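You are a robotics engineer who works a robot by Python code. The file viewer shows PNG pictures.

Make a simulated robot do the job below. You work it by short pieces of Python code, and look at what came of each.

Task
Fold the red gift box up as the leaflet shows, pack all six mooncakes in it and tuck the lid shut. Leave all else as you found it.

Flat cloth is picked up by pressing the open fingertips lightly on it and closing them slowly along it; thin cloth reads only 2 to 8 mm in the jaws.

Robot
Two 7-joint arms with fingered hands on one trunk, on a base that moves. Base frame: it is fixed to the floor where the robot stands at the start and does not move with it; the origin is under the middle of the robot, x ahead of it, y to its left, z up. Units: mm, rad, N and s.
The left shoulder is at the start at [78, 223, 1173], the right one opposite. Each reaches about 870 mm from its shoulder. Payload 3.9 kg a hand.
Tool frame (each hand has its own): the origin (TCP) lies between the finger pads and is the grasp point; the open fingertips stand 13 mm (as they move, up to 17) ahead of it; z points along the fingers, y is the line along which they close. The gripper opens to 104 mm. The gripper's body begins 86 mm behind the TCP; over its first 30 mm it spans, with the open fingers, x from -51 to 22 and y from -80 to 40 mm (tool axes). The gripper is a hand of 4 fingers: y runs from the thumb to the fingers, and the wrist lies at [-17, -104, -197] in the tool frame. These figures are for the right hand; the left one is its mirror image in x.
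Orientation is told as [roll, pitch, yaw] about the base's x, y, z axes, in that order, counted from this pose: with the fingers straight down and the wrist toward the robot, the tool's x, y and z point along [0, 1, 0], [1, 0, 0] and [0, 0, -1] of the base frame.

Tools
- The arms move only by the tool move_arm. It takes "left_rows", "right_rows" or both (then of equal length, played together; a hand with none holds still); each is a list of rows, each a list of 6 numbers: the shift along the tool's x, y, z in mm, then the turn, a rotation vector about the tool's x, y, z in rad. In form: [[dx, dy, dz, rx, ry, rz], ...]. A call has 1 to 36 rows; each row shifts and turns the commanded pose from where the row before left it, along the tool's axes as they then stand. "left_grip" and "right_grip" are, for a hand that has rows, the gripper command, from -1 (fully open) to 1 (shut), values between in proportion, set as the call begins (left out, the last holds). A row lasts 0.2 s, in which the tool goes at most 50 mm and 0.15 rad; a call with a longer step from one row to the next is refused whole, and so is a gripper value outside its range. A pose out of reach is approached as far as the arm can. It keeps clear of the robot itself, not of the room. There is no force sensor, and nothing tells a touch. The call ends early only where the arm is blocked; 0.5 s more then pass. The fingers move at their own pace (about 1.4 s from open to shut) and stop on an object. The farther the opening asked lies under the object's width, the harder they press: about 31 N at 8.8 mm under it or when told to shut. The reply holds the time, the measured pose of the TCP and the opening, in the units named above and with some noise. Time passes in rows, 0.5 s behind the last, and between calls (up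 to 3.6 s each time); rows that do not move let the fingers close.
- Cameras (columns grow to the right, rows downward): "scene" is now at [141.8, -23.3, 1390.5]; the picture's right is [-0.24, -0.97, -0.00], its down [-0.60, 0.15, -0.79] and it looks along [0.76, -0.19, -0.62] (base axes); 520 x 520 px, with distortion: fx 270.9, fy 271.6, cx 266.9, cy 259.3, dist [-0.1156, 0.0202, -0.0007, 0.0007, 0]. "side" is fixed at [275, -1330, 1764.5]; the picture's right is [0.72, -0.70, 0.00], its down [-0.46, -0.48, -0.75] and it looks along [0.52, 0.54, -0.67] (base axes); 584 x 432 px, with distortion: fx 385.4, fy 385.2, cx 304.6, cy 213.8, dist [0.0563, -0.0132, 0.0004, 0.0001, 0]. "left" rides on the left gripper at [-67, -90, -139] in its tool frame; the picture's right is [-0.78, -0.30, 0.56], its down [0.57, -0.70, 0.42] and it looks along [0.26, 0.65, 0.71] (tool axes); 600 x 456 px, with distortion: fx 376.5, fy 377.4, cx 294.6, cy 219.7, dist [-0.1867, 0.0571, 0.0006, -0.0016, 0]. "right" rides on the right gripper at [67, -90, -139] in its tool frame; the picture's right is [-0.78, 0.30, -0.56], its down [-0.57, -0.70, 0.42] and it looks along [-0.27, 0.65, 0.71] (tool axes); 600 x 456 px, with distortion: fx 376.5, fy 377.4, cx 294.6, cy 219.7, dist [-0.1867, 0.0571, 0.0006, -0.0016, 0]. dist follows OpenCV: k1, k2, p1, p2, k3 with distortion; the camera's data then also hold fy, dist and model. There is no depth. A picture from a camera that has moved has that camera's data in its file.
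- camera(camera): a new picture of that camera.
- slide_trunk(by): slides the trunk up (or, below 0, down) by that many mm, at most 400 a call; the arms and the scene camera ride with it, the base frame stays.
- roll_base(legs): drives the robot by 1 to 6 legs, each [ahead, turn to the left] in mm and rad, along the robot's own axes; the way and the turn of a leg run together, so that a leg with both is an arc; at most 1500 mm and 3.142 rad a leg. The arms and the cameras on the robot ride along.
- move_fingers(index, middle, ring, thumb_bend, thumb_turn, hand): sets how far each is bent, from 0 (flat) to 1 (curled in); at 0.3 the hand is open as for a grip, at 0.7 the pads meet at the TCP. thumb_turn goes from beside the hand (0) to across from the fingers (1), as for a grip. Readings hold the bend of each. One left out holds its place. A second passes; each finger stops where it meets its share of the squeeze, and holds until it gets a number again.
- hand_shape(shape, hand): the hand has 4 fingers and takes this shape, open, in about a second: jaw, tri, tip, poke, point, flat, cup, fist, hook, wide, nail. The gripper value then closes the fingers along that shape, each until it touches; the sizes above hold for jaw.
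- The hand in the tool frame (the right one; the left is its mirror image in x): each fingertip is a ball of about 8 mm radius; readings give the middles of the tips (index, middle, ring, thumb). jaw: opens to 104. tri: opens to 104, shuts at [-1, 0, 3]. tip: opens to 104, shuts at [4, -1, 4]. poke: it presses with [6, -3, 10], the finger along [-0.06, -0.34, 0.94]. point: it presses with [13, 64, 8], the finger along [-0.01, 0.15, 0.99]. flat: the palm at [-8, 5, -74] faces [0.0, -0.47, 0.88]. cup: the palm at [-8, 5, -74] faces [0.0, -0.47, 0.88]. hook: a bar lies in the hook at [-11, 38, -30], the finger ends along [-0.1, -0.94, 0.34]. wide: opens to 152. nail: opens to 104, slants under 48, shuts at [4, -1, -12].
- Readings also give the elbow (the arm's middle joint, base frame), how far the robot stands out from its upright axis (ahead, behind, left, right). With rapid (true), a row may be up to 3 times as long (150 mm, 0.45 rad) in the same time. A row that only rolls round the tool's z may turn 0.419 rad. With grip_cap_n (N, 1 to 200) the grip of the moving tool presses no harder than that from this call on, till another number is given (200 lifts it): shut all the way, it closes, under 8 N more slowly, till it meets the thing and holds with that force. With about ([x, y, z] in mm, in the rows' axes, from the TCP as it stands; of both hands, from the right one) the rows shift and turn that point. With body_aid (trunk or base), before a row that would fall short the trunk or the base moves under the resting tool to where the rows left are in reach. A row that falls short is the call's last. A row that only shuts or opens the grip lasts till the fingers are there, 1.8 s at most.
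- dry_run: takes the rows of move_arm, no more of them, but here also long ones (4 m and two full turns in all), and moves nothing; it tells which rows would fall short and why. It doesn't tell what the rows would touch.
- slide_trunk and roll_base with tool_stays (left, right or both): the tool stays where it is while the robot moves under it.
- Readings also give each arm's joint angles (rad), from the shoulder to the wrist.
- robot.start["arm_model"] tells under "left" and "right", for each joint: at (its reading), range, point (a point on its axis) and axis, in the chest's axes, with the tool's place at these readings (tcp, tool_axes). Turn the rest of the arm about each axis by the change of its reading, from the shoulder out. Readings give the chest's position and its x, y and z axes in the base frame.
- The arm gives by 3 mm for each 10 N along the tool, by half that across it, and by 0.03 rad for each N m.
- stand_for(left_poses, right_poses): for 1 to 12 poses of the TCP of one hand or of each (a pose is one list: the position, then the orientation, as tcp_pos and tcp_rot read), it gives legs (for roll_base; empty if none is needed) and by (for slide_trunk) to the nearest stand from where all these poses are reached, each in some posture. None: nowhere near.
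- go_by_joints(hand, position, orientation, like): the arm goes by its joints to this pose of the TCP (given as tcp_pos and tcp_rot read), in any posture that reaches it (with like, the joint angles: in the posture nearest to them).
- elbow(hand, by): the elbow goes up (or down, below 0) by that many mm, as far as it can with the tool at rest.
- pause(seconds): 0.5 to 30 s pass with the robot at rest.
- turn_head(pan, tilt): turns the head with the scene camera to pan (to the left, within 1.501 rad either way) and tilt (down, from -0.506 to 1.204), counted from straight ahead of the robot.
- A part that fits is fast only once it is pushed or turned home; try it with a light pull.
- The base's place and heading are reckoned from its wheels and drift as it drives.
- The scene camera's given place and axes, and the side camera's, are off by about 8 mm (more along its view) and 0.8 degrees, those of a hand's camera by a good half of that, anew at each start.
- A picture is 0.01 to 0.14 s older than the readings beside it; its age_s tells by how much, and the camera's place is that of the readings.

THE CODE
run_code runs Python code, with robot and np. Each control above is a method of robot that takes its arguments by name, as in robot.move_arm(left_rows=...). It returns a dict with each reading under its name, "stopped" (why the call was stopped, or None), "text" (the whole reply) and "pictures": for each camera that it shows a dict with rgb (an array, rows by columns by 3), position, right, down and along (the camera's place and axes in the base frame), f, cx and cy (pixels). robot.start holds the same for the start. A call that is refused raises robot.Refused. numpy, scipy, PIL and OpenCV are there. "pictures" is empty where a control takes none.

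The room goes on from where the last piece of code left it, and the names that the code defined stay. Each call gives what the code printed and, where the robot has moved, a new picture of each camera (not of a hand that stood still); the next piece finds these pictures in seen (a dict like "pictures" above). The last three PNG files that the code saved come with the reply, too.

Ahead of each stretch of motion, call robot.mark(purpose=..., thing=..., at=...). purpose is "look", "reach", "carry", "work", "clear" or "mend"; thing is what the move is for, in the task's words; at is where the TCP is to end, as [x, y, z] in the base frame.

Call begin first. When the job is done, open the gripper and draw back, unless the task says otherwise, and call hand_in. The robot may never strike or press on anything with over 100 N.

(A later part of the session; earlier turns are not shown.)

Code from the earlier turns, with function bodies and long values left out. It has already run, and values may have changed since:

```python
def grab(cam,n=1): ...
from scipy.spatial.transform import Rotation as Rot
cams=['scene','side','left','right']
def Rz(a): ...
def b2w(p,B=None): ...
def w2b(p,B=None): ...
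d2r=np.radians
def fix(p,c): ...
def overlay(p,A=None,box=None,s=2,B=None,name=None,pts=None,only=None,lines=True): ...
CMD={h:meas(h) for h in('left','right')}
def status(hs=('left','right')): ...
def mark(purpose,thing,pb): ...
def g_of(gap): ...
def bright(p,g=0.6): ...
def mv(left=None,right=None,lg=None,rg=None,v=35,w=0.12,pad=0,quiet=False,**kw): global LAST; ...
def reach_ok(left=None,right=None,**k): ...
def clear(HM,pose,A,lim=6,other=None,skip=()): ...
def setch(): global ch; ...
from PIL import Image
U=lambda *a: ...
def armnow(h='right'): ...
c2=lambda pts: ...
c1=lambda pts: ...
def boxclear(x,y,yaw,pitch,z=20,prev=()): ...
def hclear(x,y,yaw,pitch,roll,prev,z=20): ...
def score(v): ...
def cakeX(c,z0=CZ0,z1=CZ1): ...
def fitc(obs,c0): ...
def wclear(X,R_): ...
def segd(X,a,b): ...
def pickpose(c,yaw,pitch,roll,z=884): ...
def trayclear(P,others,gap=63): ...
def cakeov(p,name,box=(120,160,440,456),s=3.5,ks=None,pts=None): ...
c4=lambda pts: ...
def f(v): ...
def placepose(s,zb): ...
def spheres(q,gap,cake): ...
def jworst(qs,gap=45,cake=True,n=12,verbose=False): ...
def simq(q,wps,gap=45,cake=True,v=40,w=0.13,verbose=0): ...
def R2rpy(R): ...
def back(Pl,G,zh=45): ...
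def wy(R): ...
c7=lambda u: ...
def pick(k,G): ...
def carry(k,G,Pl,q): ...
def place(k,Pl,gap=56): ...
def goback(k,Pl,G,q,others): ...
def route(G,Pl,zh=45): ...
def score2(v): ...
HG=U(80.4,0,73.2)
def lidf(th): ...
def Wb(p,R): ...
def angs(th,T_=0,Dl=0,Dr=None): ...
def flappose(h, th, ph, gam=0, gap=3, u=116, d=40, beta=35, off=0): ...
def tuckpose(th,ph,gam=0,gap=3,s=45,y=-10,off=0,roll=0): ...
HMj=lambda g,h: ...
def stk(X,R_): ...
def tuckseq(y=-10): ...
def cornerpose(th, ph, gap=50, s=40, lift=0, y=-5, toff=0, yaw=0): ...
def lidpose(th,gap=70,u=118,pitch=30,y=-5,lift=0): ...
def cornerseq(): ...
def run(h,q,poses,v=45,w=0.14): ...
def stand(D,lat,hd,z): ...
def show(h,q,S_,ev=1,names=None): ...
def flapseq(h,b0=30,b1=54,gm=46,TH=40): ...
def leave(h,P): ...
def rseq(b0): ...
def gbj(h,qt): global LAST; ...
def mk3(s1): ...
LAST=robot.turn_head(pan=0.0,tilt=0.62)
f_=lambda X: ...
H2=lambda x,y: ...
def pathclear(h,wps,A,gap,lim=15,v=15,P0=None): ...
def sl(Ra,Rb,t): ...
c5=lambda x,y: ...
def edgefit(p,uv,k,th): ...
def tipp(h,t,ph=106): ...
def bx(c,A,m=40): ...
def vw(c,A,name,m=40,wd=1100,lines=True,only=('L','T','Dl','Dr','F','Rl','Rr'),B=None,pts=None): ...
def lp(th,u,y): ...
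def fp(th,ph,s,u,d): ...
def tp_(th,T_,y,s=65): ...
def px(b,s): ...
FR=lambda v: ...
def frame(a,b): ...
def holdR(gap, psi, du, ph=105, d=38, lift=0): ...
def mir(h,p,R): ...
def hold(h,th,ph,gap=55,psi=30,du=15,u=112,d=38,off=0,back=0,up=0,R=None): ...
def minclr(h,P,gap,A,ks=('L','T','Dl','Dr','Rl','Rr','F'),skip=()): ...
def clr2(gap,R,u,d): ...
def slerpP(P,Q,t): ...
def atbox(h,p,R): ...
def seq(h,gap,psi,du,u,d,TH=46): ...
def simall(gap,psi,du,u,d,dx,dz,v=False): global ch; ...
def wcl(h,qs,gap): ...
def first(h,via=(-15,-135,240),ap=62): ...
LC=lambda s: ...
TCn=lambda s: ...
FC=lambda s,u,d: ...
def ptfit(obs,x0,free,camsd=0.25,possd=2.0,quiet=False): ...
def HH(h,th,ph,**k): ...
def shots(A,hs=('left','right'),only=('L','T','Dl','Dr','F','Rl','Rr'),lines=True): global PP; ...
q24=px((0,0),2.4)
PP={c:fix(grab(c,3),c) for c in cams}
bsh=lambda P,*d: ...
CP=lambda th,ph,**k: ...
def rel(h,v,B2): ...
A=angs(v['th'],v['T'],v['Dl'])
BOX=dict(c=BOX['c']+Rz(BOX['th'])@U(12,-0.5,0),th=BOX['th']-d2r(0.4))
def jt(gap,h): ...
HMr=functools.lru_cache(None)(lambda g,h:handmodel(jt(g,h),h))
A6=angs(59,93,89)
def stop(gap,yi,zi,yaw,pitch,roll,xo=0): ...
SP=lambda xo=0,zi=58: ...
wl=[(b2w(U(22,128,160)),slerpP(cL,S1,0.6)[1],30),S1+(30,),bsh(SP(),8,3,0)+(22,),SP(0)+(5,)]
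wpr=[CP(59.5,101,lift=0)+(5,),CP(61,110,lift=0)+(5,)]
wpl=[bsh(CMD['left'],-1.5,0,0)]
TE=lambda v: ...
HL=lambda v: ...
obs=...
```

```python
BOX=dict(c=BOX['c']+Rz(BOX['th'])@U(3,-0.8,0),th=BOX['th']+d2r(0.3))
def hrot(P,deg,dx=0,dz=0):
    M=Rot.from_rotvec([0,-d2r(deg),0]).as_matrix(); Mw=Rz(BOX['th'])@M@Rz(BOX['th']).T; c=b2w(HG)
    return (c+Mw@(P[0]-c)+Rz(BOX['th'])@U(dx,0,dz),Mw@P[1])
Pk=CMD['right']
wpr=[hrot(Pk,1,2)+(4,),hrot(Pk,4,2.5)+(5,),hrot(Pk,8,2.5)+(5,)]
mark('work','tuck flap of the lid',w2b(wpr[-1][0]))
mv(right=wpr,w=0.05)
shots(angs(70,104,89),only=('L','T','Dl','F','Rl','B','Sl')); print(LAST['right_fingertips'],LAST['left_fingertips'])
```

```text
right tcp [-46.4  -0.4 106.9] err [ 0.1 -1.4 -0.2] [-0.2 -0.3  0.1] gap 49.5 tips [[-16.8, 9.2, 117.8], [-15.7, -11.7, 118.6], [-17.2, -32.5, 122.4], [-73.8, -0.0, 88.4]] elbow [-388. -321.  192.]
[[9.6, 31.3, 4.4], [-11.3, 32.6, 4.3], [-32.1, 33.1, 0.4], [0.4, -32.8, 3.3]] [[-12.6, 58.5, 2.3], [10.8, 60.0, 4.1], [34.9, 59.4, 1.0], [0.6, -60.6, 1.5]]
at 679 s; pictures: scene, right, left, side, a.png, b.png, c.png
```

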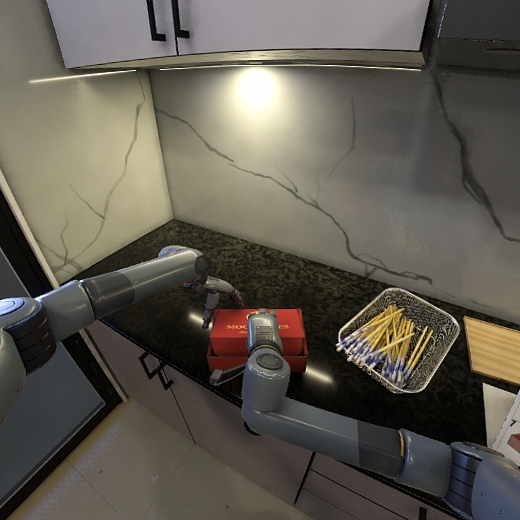

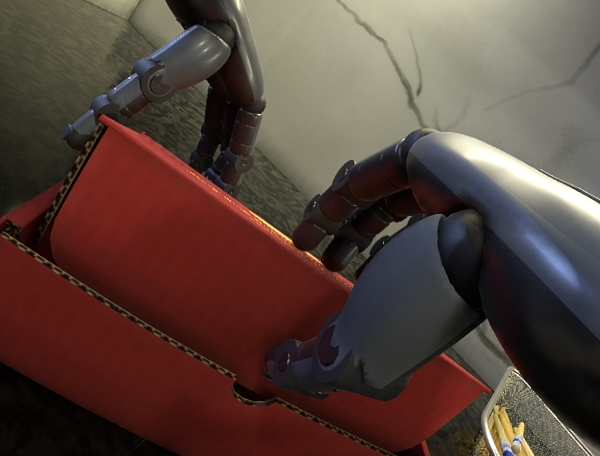

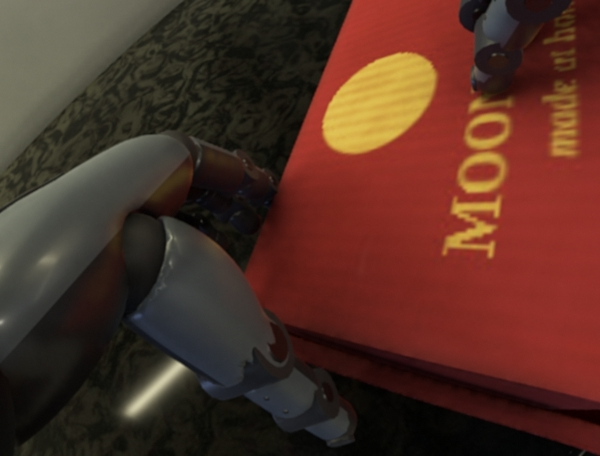

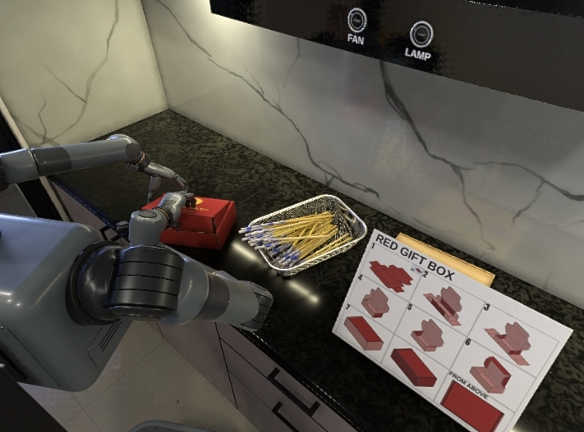

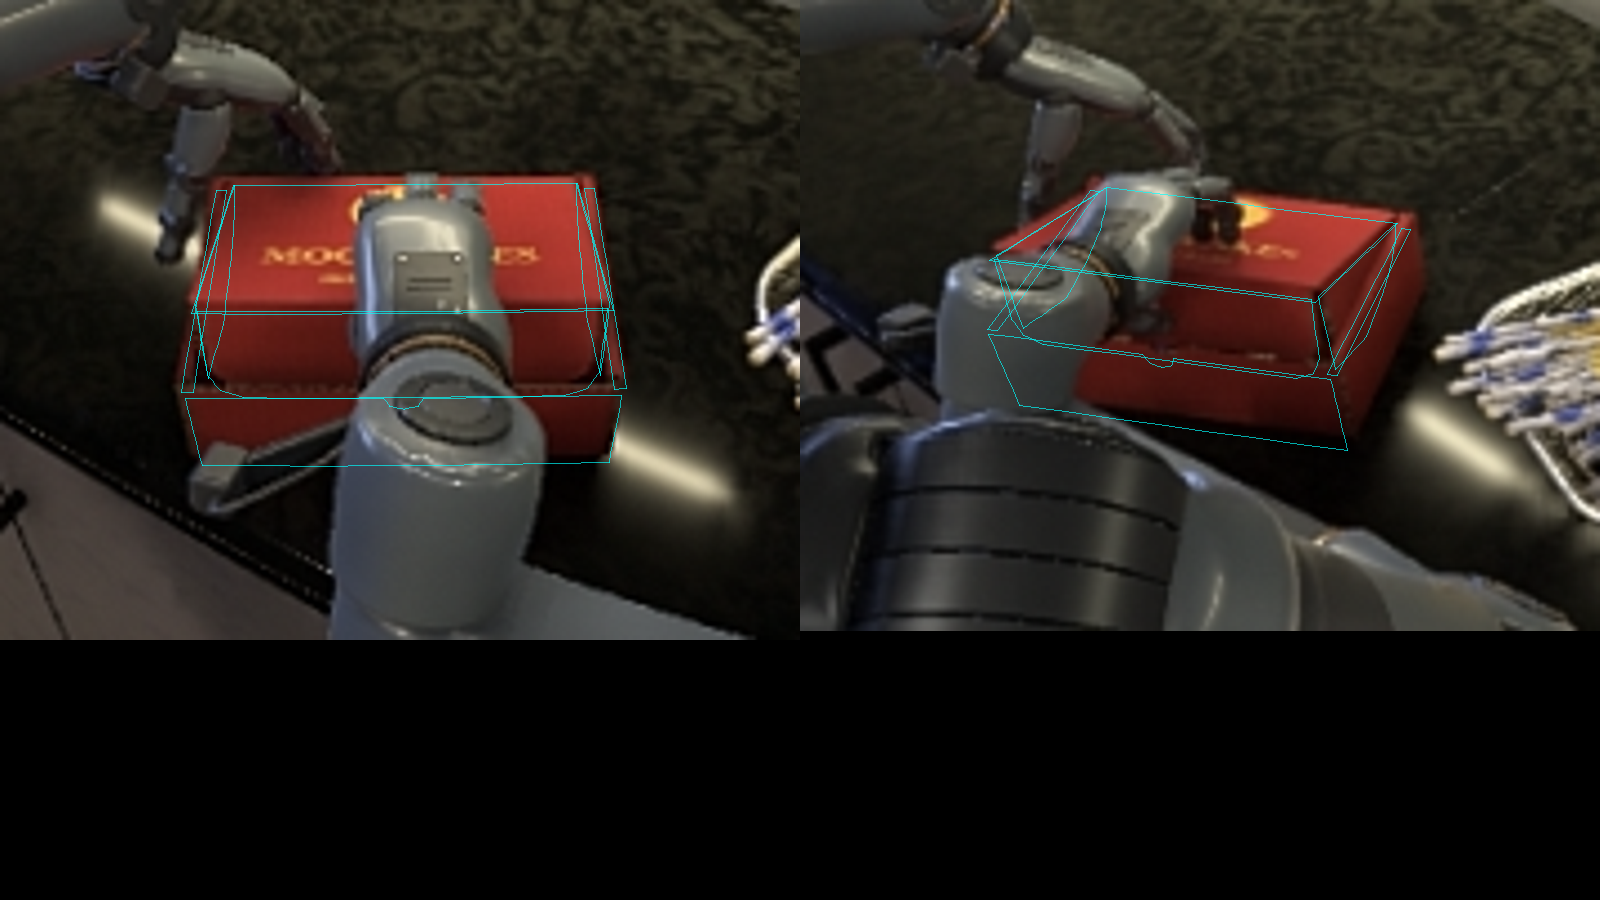

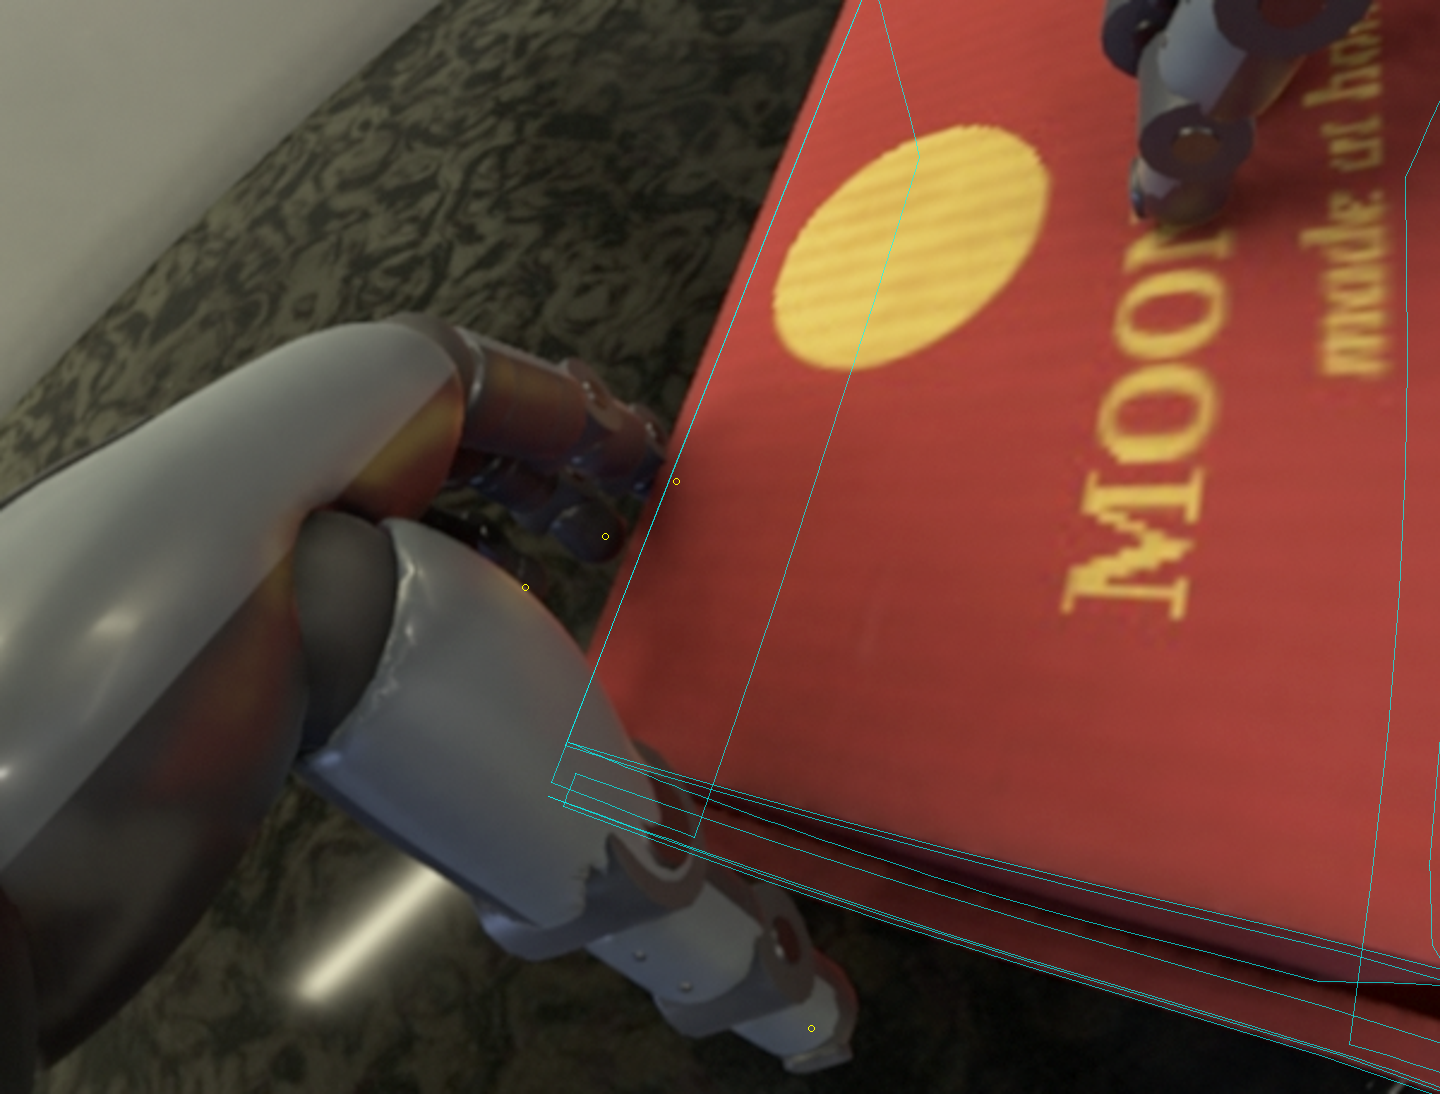

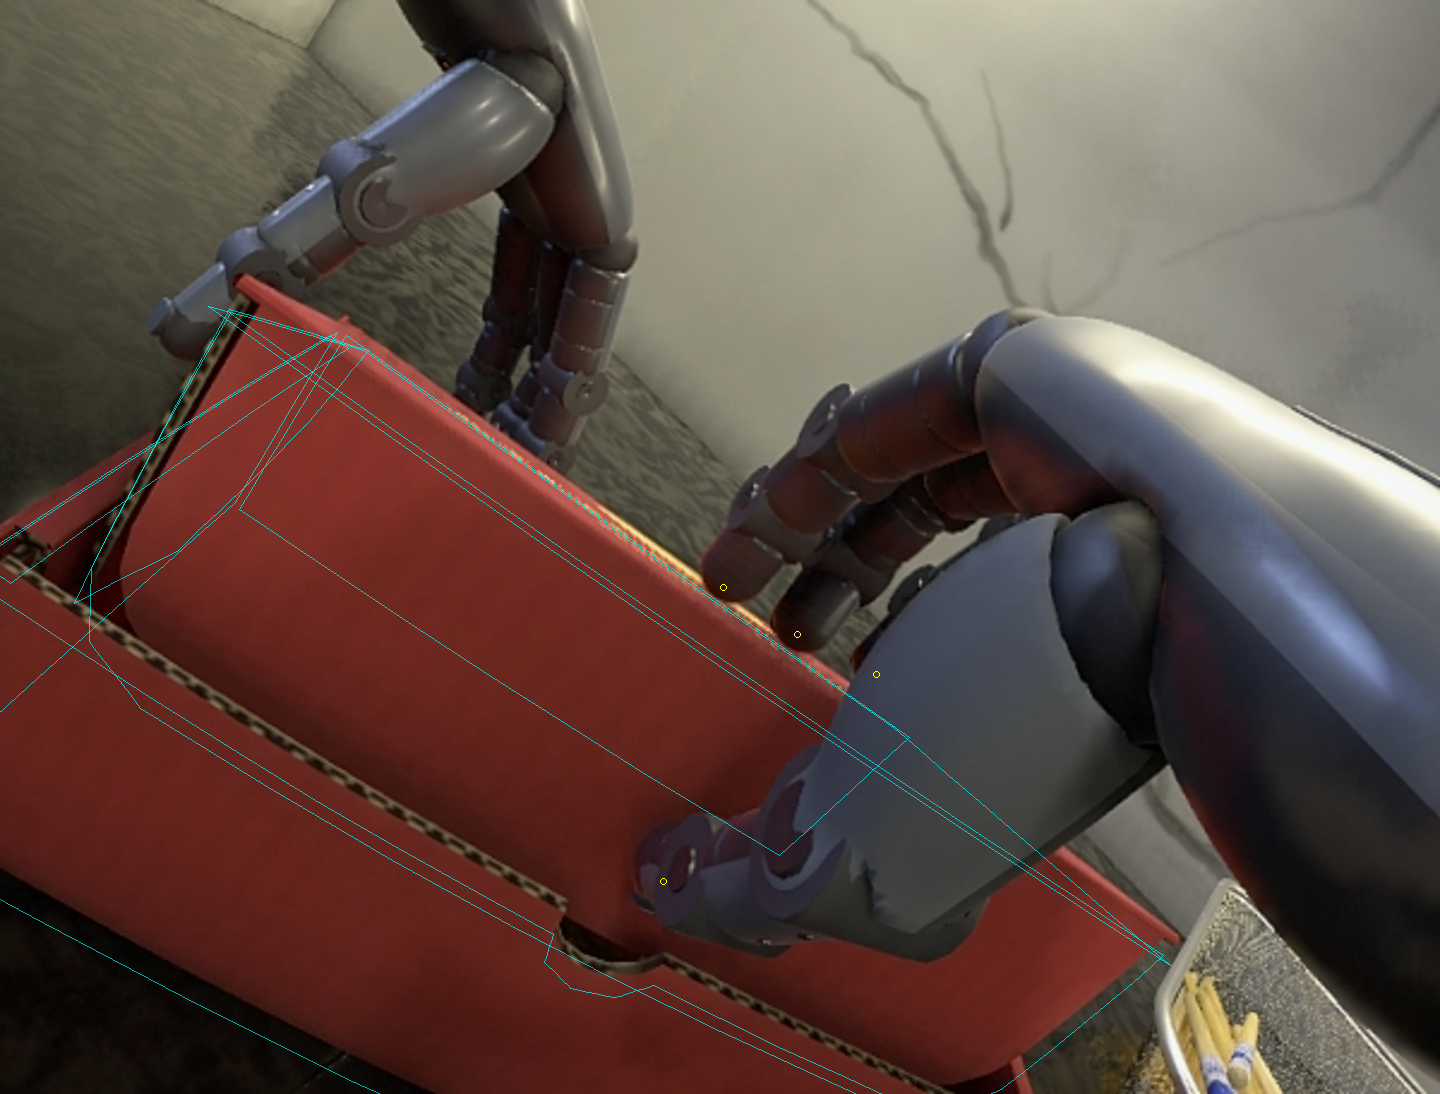

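```python
LPs=lambda th,pitch=22,**k:lidpose(th,gap=66,u=111,pitch=pitch,y=0,**k)
setch(); a=[hrot(Pk,11.3,2.5)+(5,)]
b_=[LPs(75)+(6,),LPs(80)+(6,),LPs(85)+(5,),LPs(90)+(4,)]
r=run('right',np.array(LAST['right_joint angles']),a+b_); print(r[1:6],r[0].round(2),wcl('right',r[6],66))
for P,t in zip(b_,(75,80,85,90)): print(w2b(P[0]).round(),w2b(P[0]+jt(66,'right')@P[1].T).round().tolist(),clear(HMr(66,'right'),P,angs(t,92,90),12))
mark('work','lid of the gift box',w2b(b_[-1][0]))
mv(right=a,w=0.05)
mv(right=b_,rg=g_of(66),w=0.1)
shots(angs(90,90,90),only=('L','F','Rl','Rr','B','Sl')); print(LAST['right_fingertips'],LAST['left_fingertips'])
```

```text
(0.63, 0.0, 408, 419, 0.1) [ 0.4  0.5 -1.1  1.8 -0.4 -1.3  1.4] {'stk': 143, 'counter': 42, 'hood': 402, 'basket': 128, 'sticks': 124}
[-64.  -0.  99.] [[-25.0, 10.0, 110.0], [-24.0, -11.0, 110.0], [-25.0, -33.0, 114.0], [-101.0, 0.0, 81.0]] middletip/L -0, indextip/L -0, ringtip/L 3
[-67.  -0.  90.] [[-28.0, 10.0, 101.0], [-27.0, -11.0, 101.0], [-28.0, -33.0, 104.0], [-104.0, -0.0, 72.0]] middletip/L -0, indextip/L -0, ringtip/L 3
[-69.   0.  81.] [[-30.0, 10.0, 91.0], [-29.0, -11.0, 91.0], [-30.0, -33.0, 95.0], [-106.0, 0.0, 62.0]] middletip/L -0, indextip/L -0, ringtip/L 3
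[-70.  -0.  71.] [[-31.0, 10.0, 82.0], [-30.0, -11.0, 81.0], [-32.0, -33.0, 85.0], [-107.0, -0.0, 53.0]] middletip/L -0, indextip/L 0, ringtip/L 3
right tcp [-47.1   0.4  99.5] err [ 1.2 -0.6 -0.1] [-0.4 -0.4  0. ] gap 50.1 tips [[-18.1, 10.0, 112.1], [-17.1, -10.9, 113.0], [-18.9, -31.7, 116.8], [-74.8, -0.2, 80.2]] elbow [-394. -322.  186.]
right tcp [-67.4  -0.9  71. ] err [ 2.7 -0.9 -0. ] [-0.1 -0.6  0.2] gap 64.4 tips [[-28.6, 9.5, 82.2], [-29.2, -12.2, 83.8], [-30.0, -33.8, 87.0], [-105.3, -1.7, 53.7]] elbow [-400. -323.  185.]
[[10.1, 40.2, 4.4], [-11.6, 40.1, 2.8], [-33.2, 40.4, -0.3], [-0.5, -41.7, 1.5]] [[-12.5, 58.4, 2.1], [10.8, 60.0, 4.1], [34.9, 59.4, 1.0], [0.6, -60.6, 1.5]]
at 683 s; pictures: scene, right, side, a.png, b.png, c.png
```

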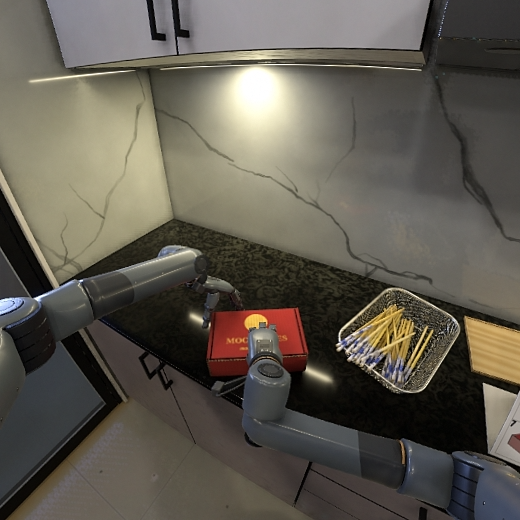

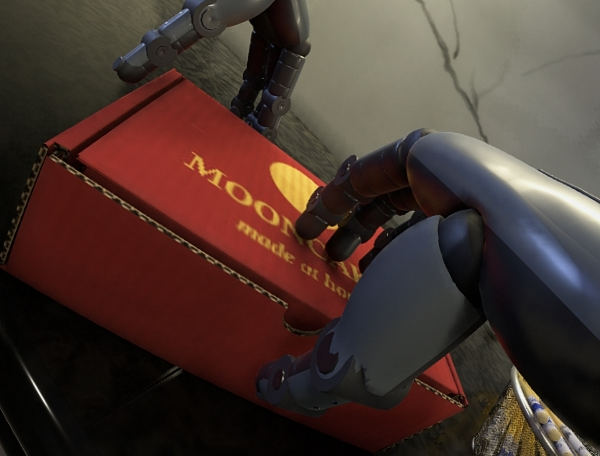

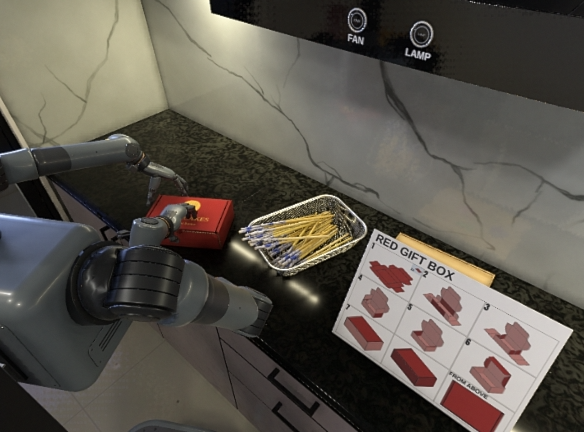

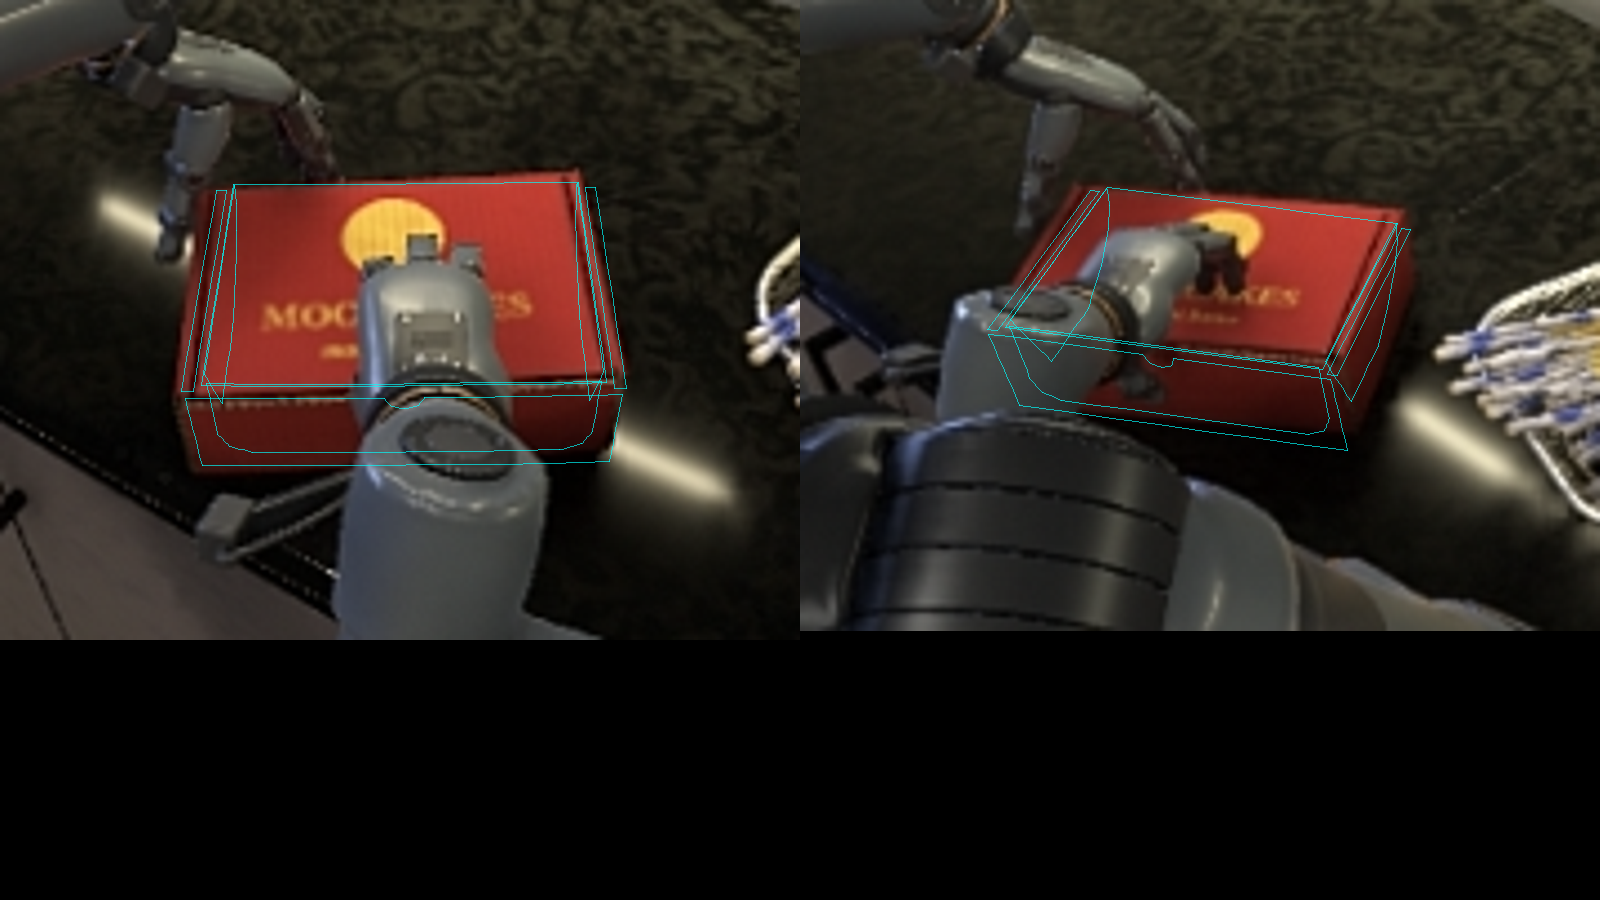

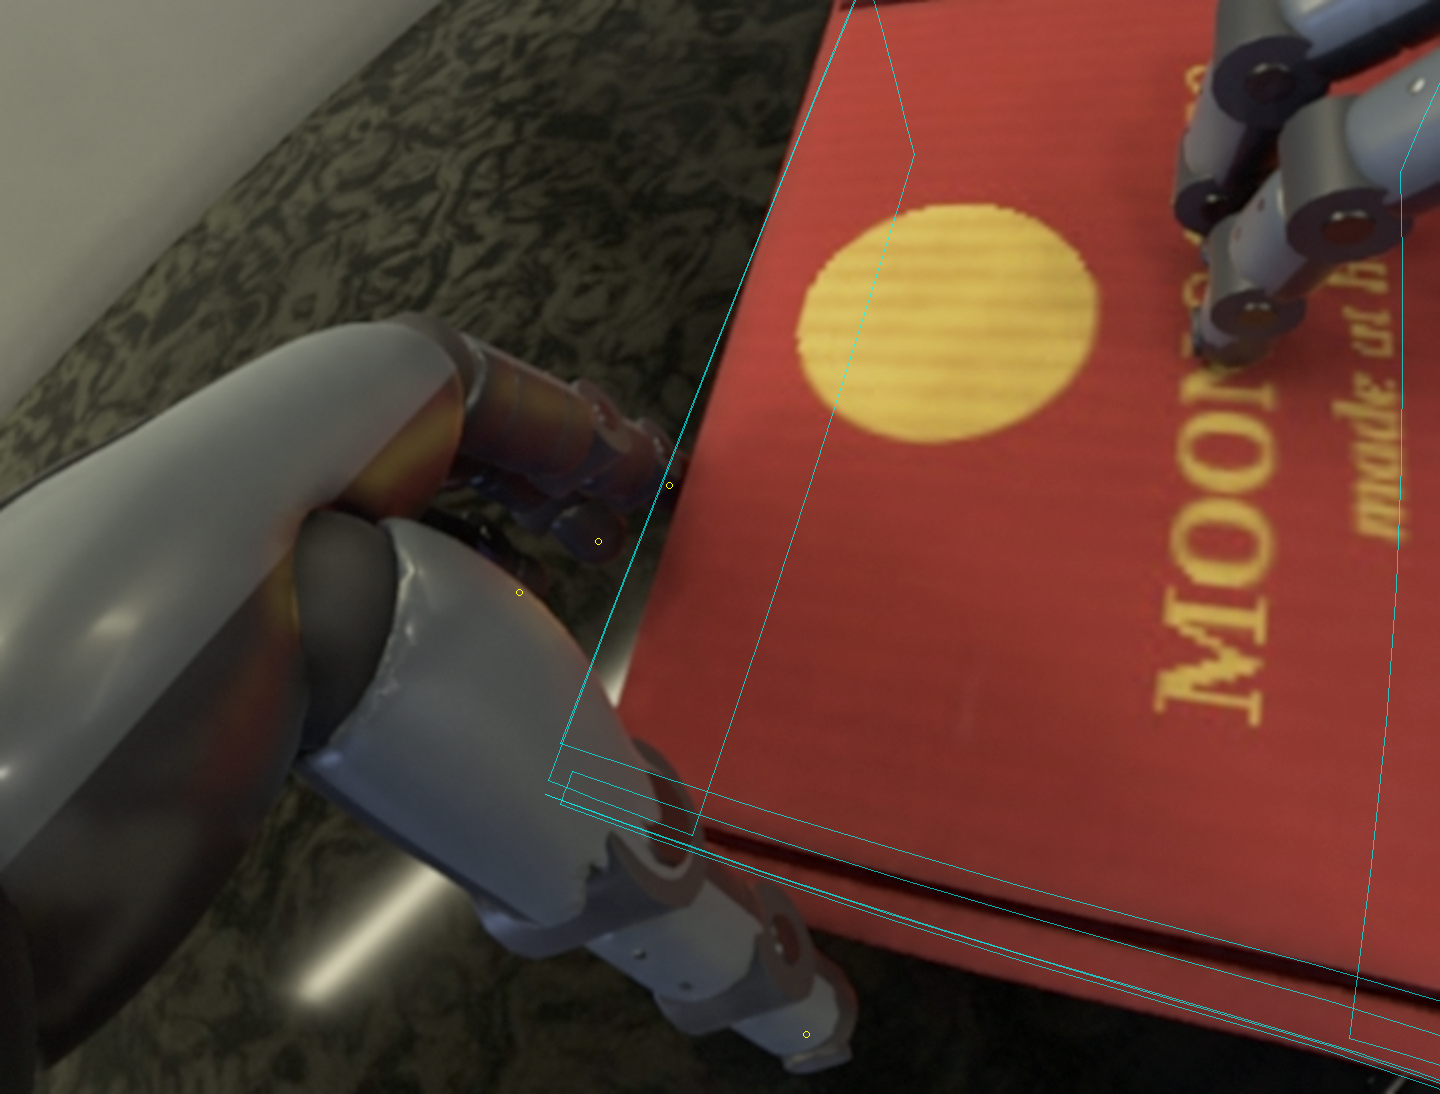

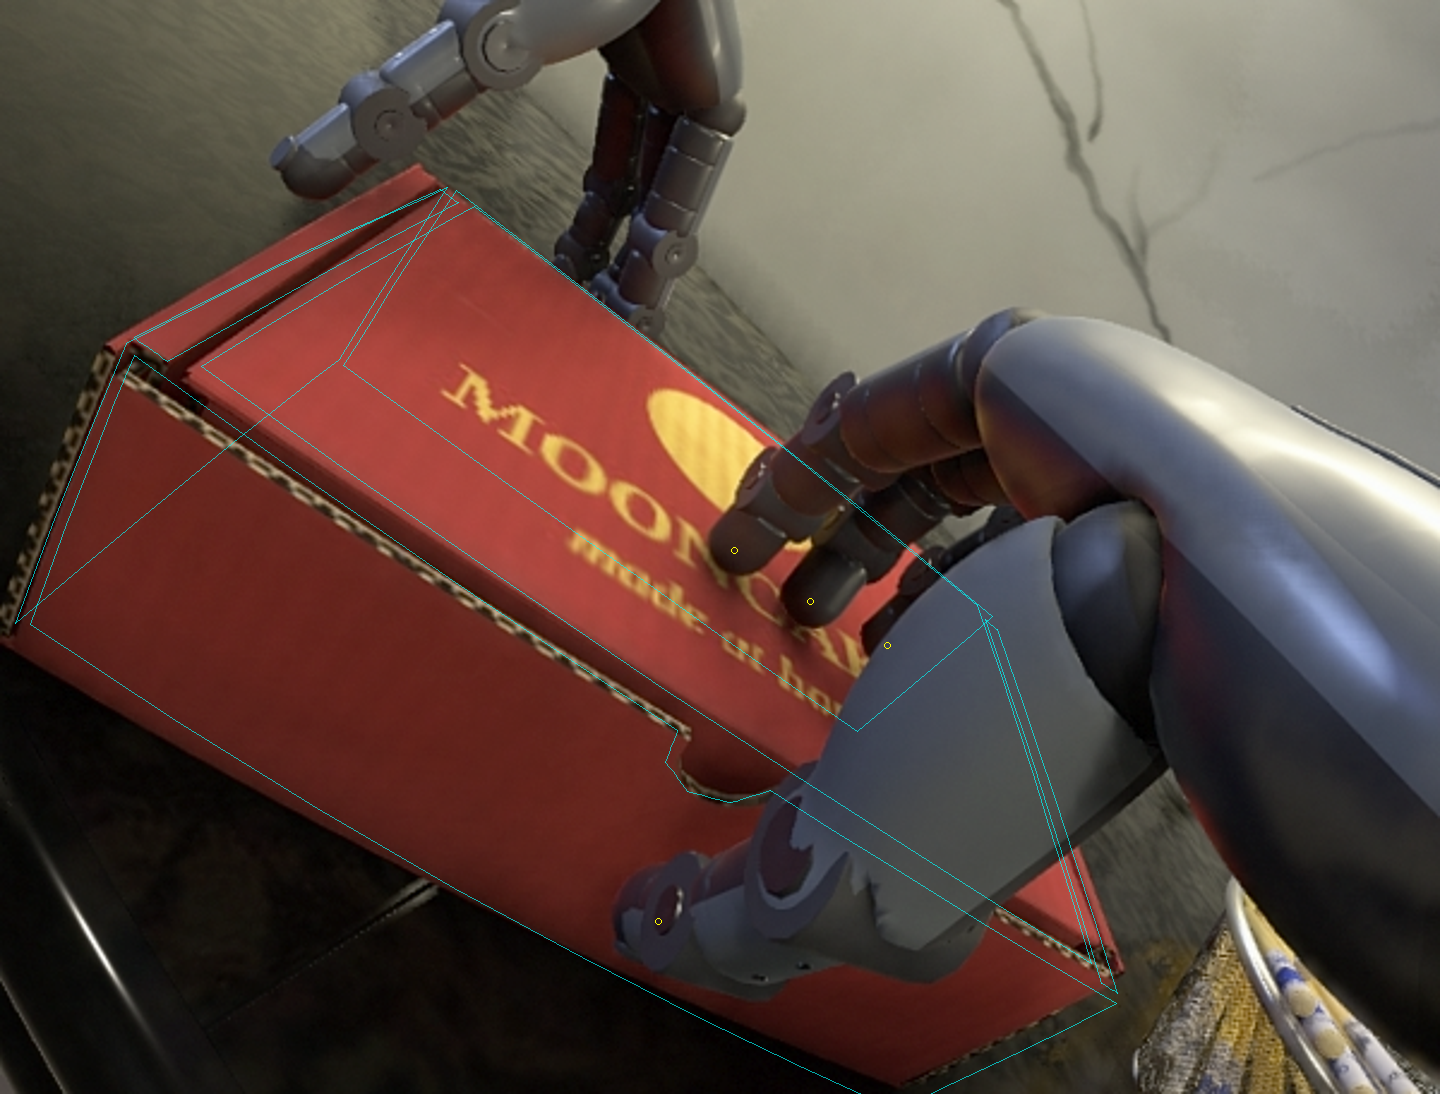

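```python
wpr=[bsh(CMD['right'],-2,0,10)+(5,),bsh(CMD['right'],-14,0,42)+(14,)]
wpl=[bsh(CMD['left'],8,5,6)+(10,),bsh(CMD['left'],8,18,62)+(18,)]
if reach_ok(left=wpl,right=wpr):
    mark('clear','gift box',w2b(wpr[-1][0]))
    mv(left=wpl,right=wpr,pad=2)
PP={c:fix(grab(c,3),c) for c in cams}
A9=angs(90,90,90)
vw('scene',A9,'a.png',lines=False); overlay(bright(PP['right'],0.6),A9,None,2.4,None,'b.png',None,None,False); overlay(bright(PP['left'],0.6),A9,None,2.4,None,'c.png',None,None,False)
```

```text
left tcp [ 66.4 117.1 128. ] err [ 2.9 -0.5 -0.6] [ 0.4 -0.3 -0.9] gap 103.1 tips [[95.4, 67.5, 120.0], [112.8, 80.0, 113.7], [130.3, 96.8, 112.1], [26.4, 162.2, 134.6]] elbow [-265.  347.  392.]
right tcp [-81.   -1.3 111.4] err [ 3.1 -1.3 -1.6] [-0.2 -0.4  0.2] gap 64.9 tips [[-42.2, 9.0, 122.5], [-41.3, -12.5, 122.6], [-43.6, -34.2, 127.2], [-119.0, -2.0, 94.2]] elbow [-396. -327.  187.]
at 685 s; pictures: scene, right, left, side, a.png, b.png, c.png
```

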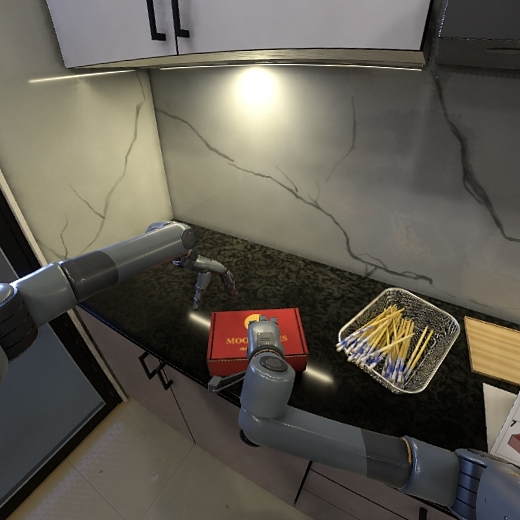

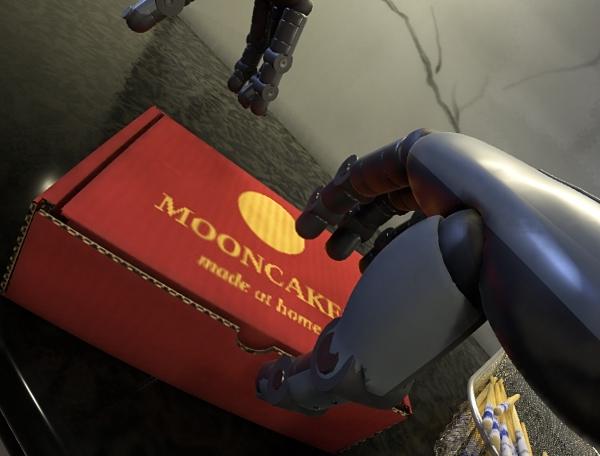

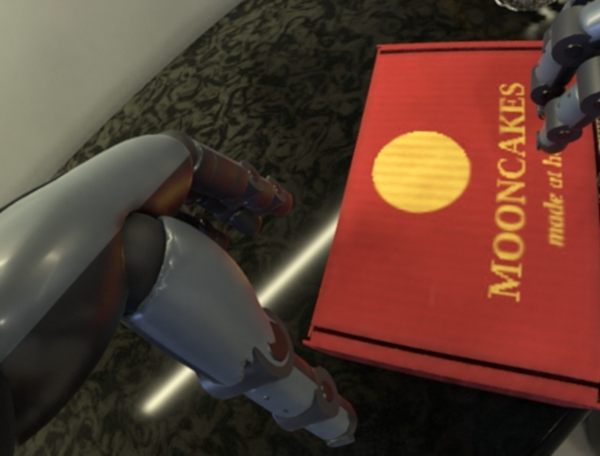

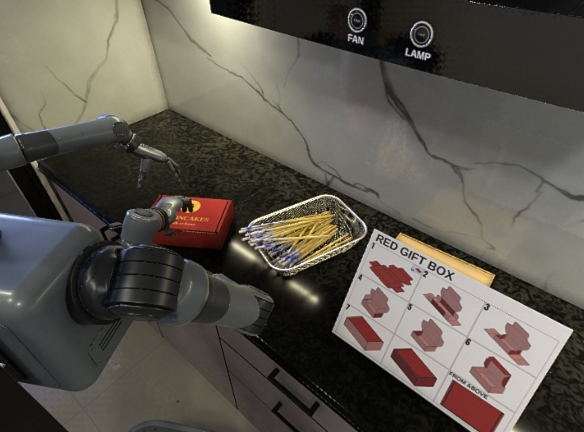

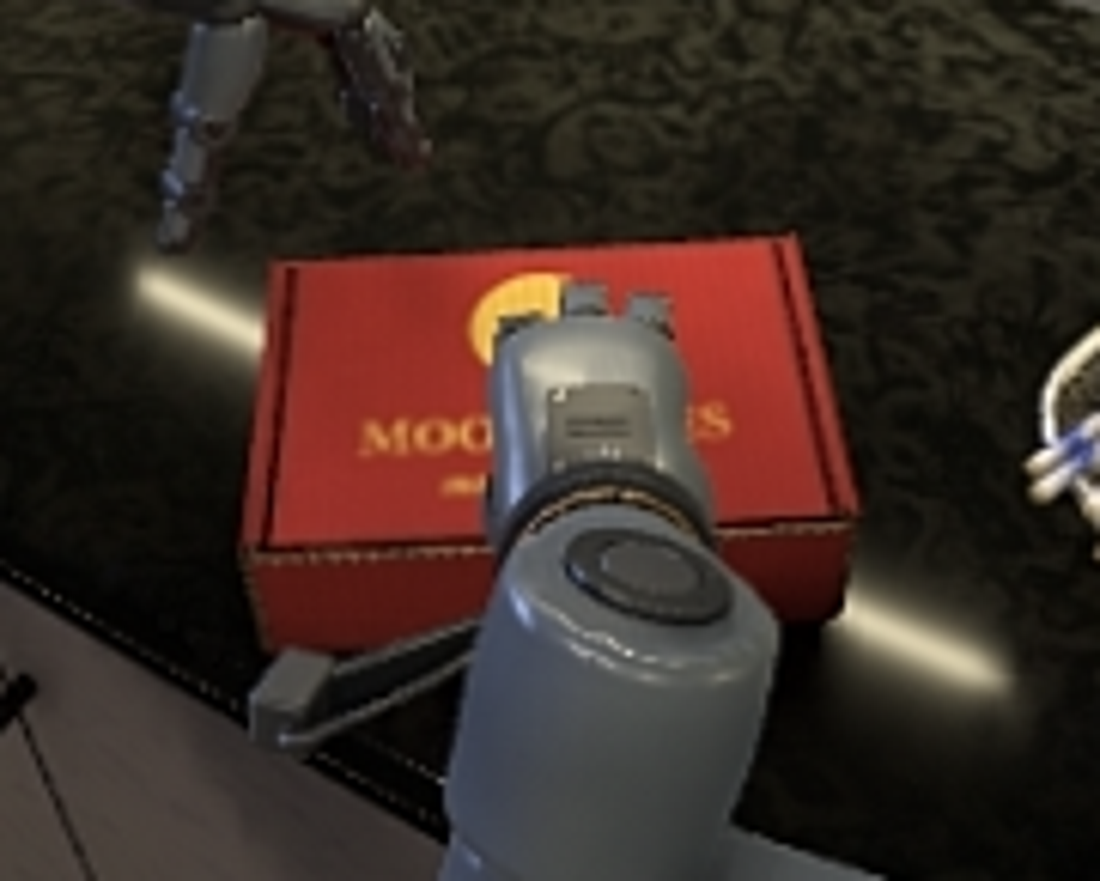

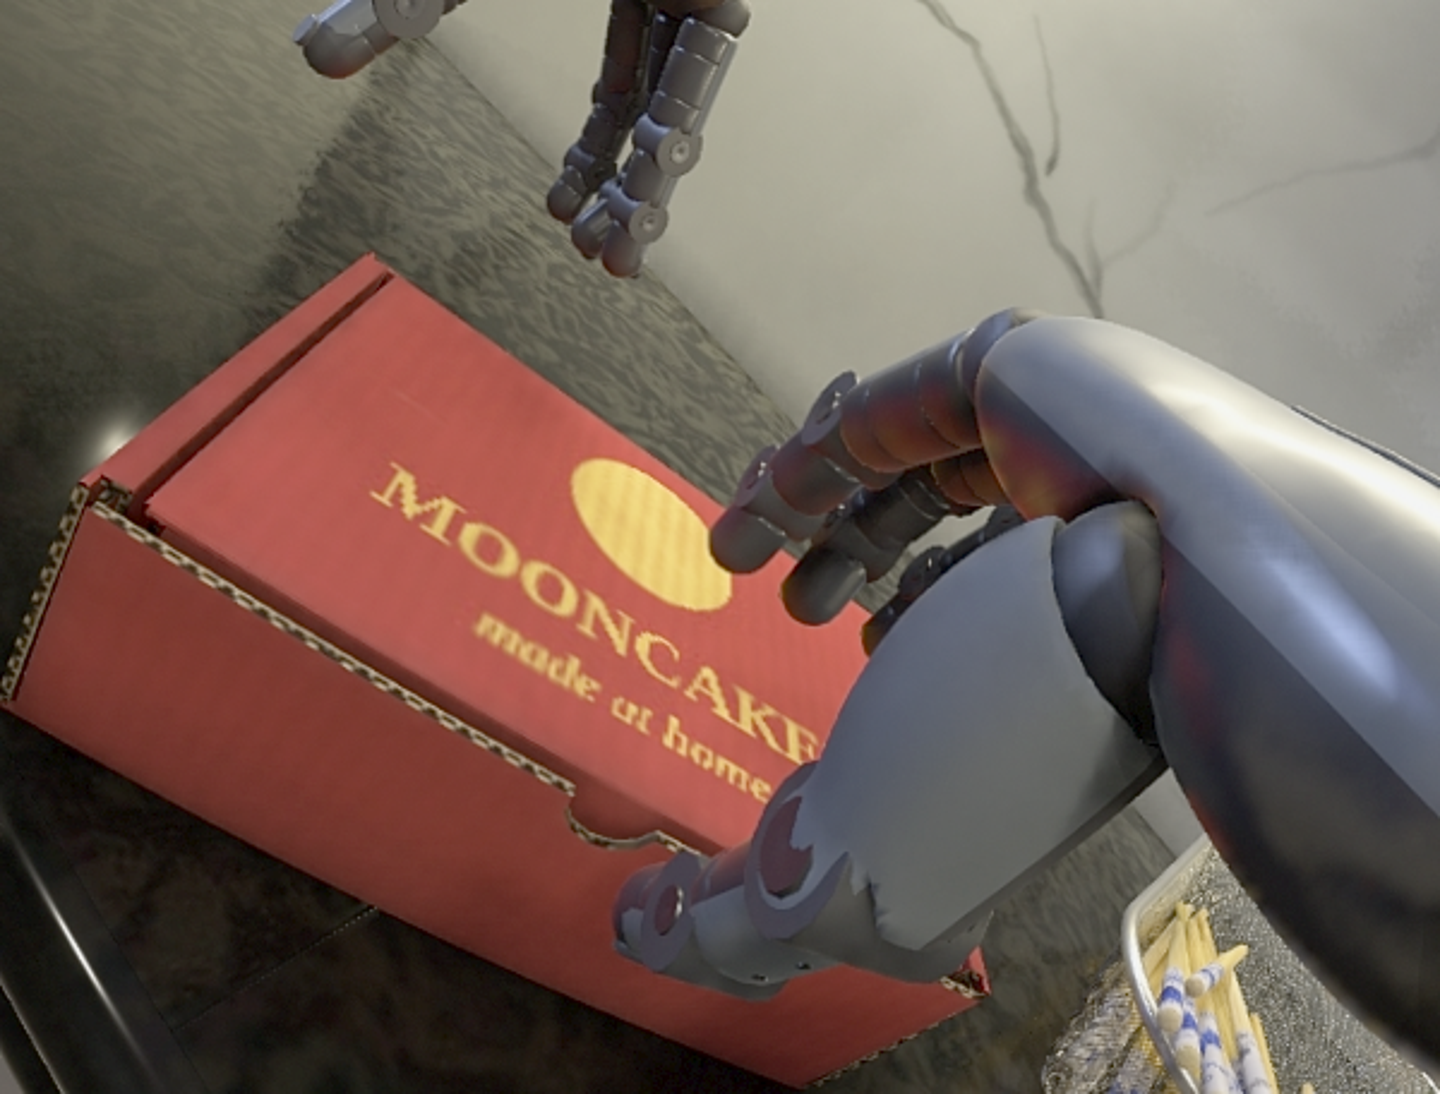

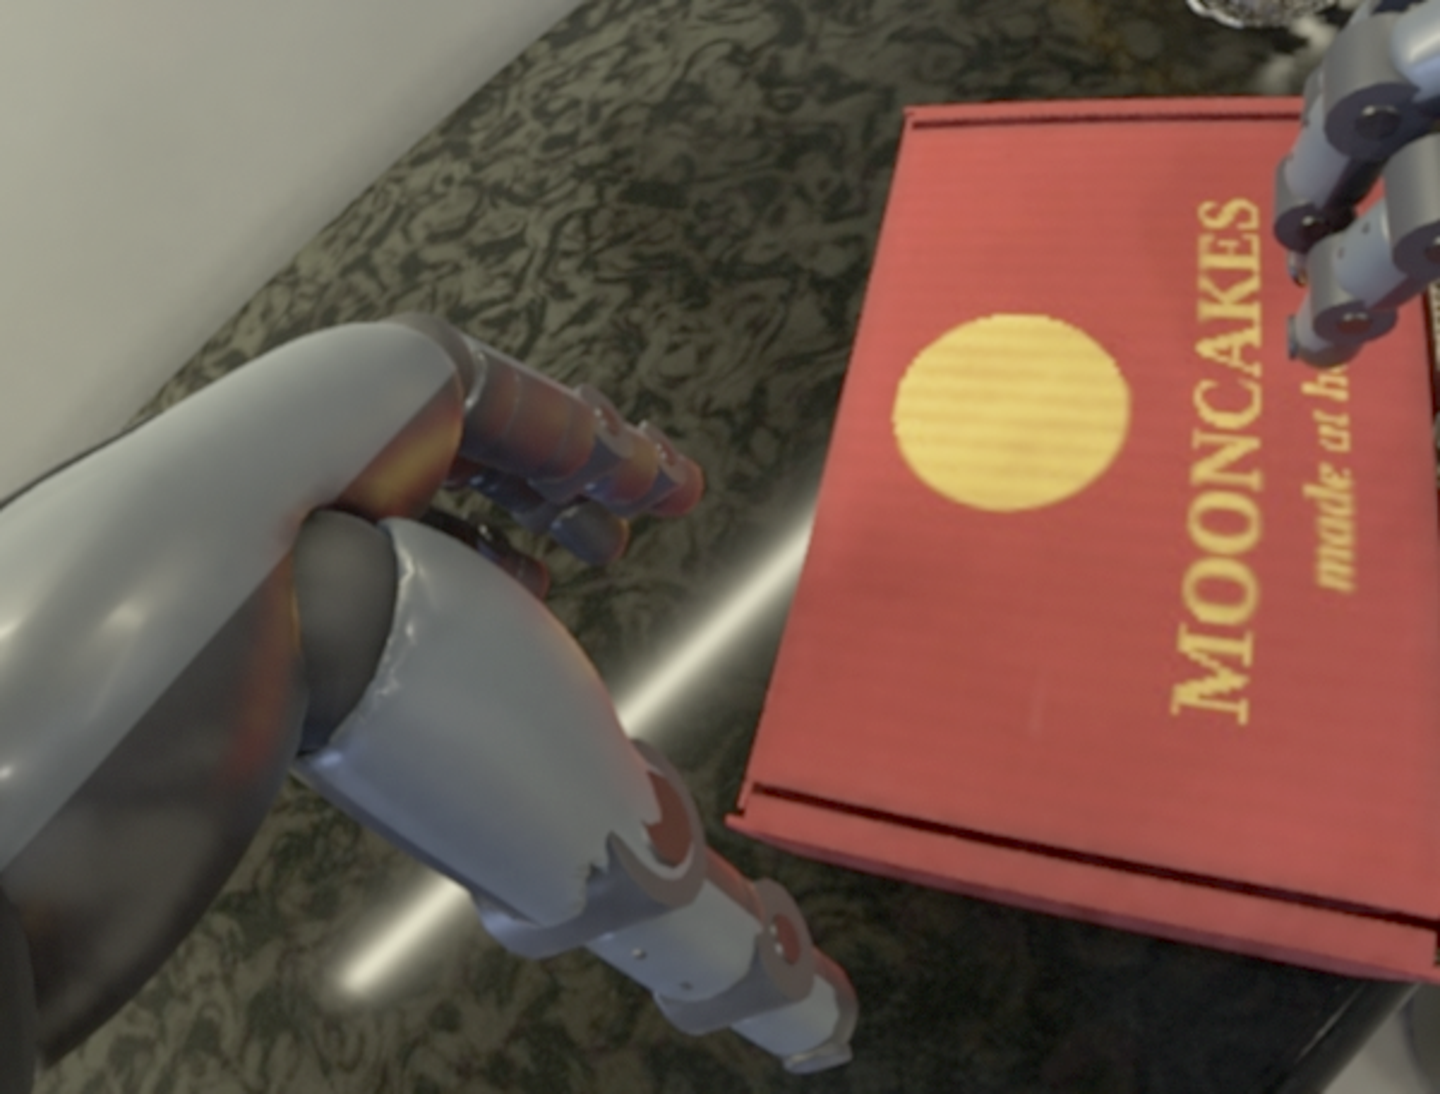

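```python
setch()
wpr=[bsh(CMD['right'],-30,-25,70),bsh(CMD['right'],-70,-110,130)]
wpl=[bsh(CMD['left'],-30,35,55),bsh(CMD['left'],-150,90,110)]
good=True
for h,w_ in(('left',wpl),('right',wpr)):
    r=run(h,np.array(LAST[h+'_joint angles']),w_); c=wcl(h,r[6],104); print(h,r[1:6],r[0].round(2),c,pathclear(h,w_,A9,104,25)); good&=r[1]>0.1 and c['stk']>40 and c['hood']>40
if good and reach_ok(left=wpl,right=wpr):
    mark('clear','gift box',w2b(wpr[-1][0]))
    mv(left=wpl,right=wpr,rg=-1,lg=-1,v=32)
    PP={c:fix(grab(c,3),c) for c in cams}
    im=Image.new('RGB',(1168,1728)); im.paste(Image.fromarray(bright(robot.start['pictures']['side'],0.8)['rgb']).resize((1168,864)),(0,0)); im.paste(Image.fromarray(bright(PP['side'],0.8)['rgb']).resize((1168,864)),(0,864)); im.save('a.png')
    vw('scene',A9,'b.png',m=70,lines=False)
```

```text
left (0.47, 0.0, 430, 562, 0.16) [ 1.1  1.5 -1.1  2.   1.9 -1.  -0. ] {'stk': 294, 'counter': 132, 'hood': 505, 'basket': 279, 'sticks': 298} {}
right (0.03, 0.003, 243, 356, 0.68) [-0.1  0.1 -0.7  2.5 -0.6 -1.5  0.4] {'stk': 138, 'counter': 115, 'hood': 338, 'basket': 137, 'sticks': 119} {}
at 685 s; pictures: none, as the robot has not moved
```

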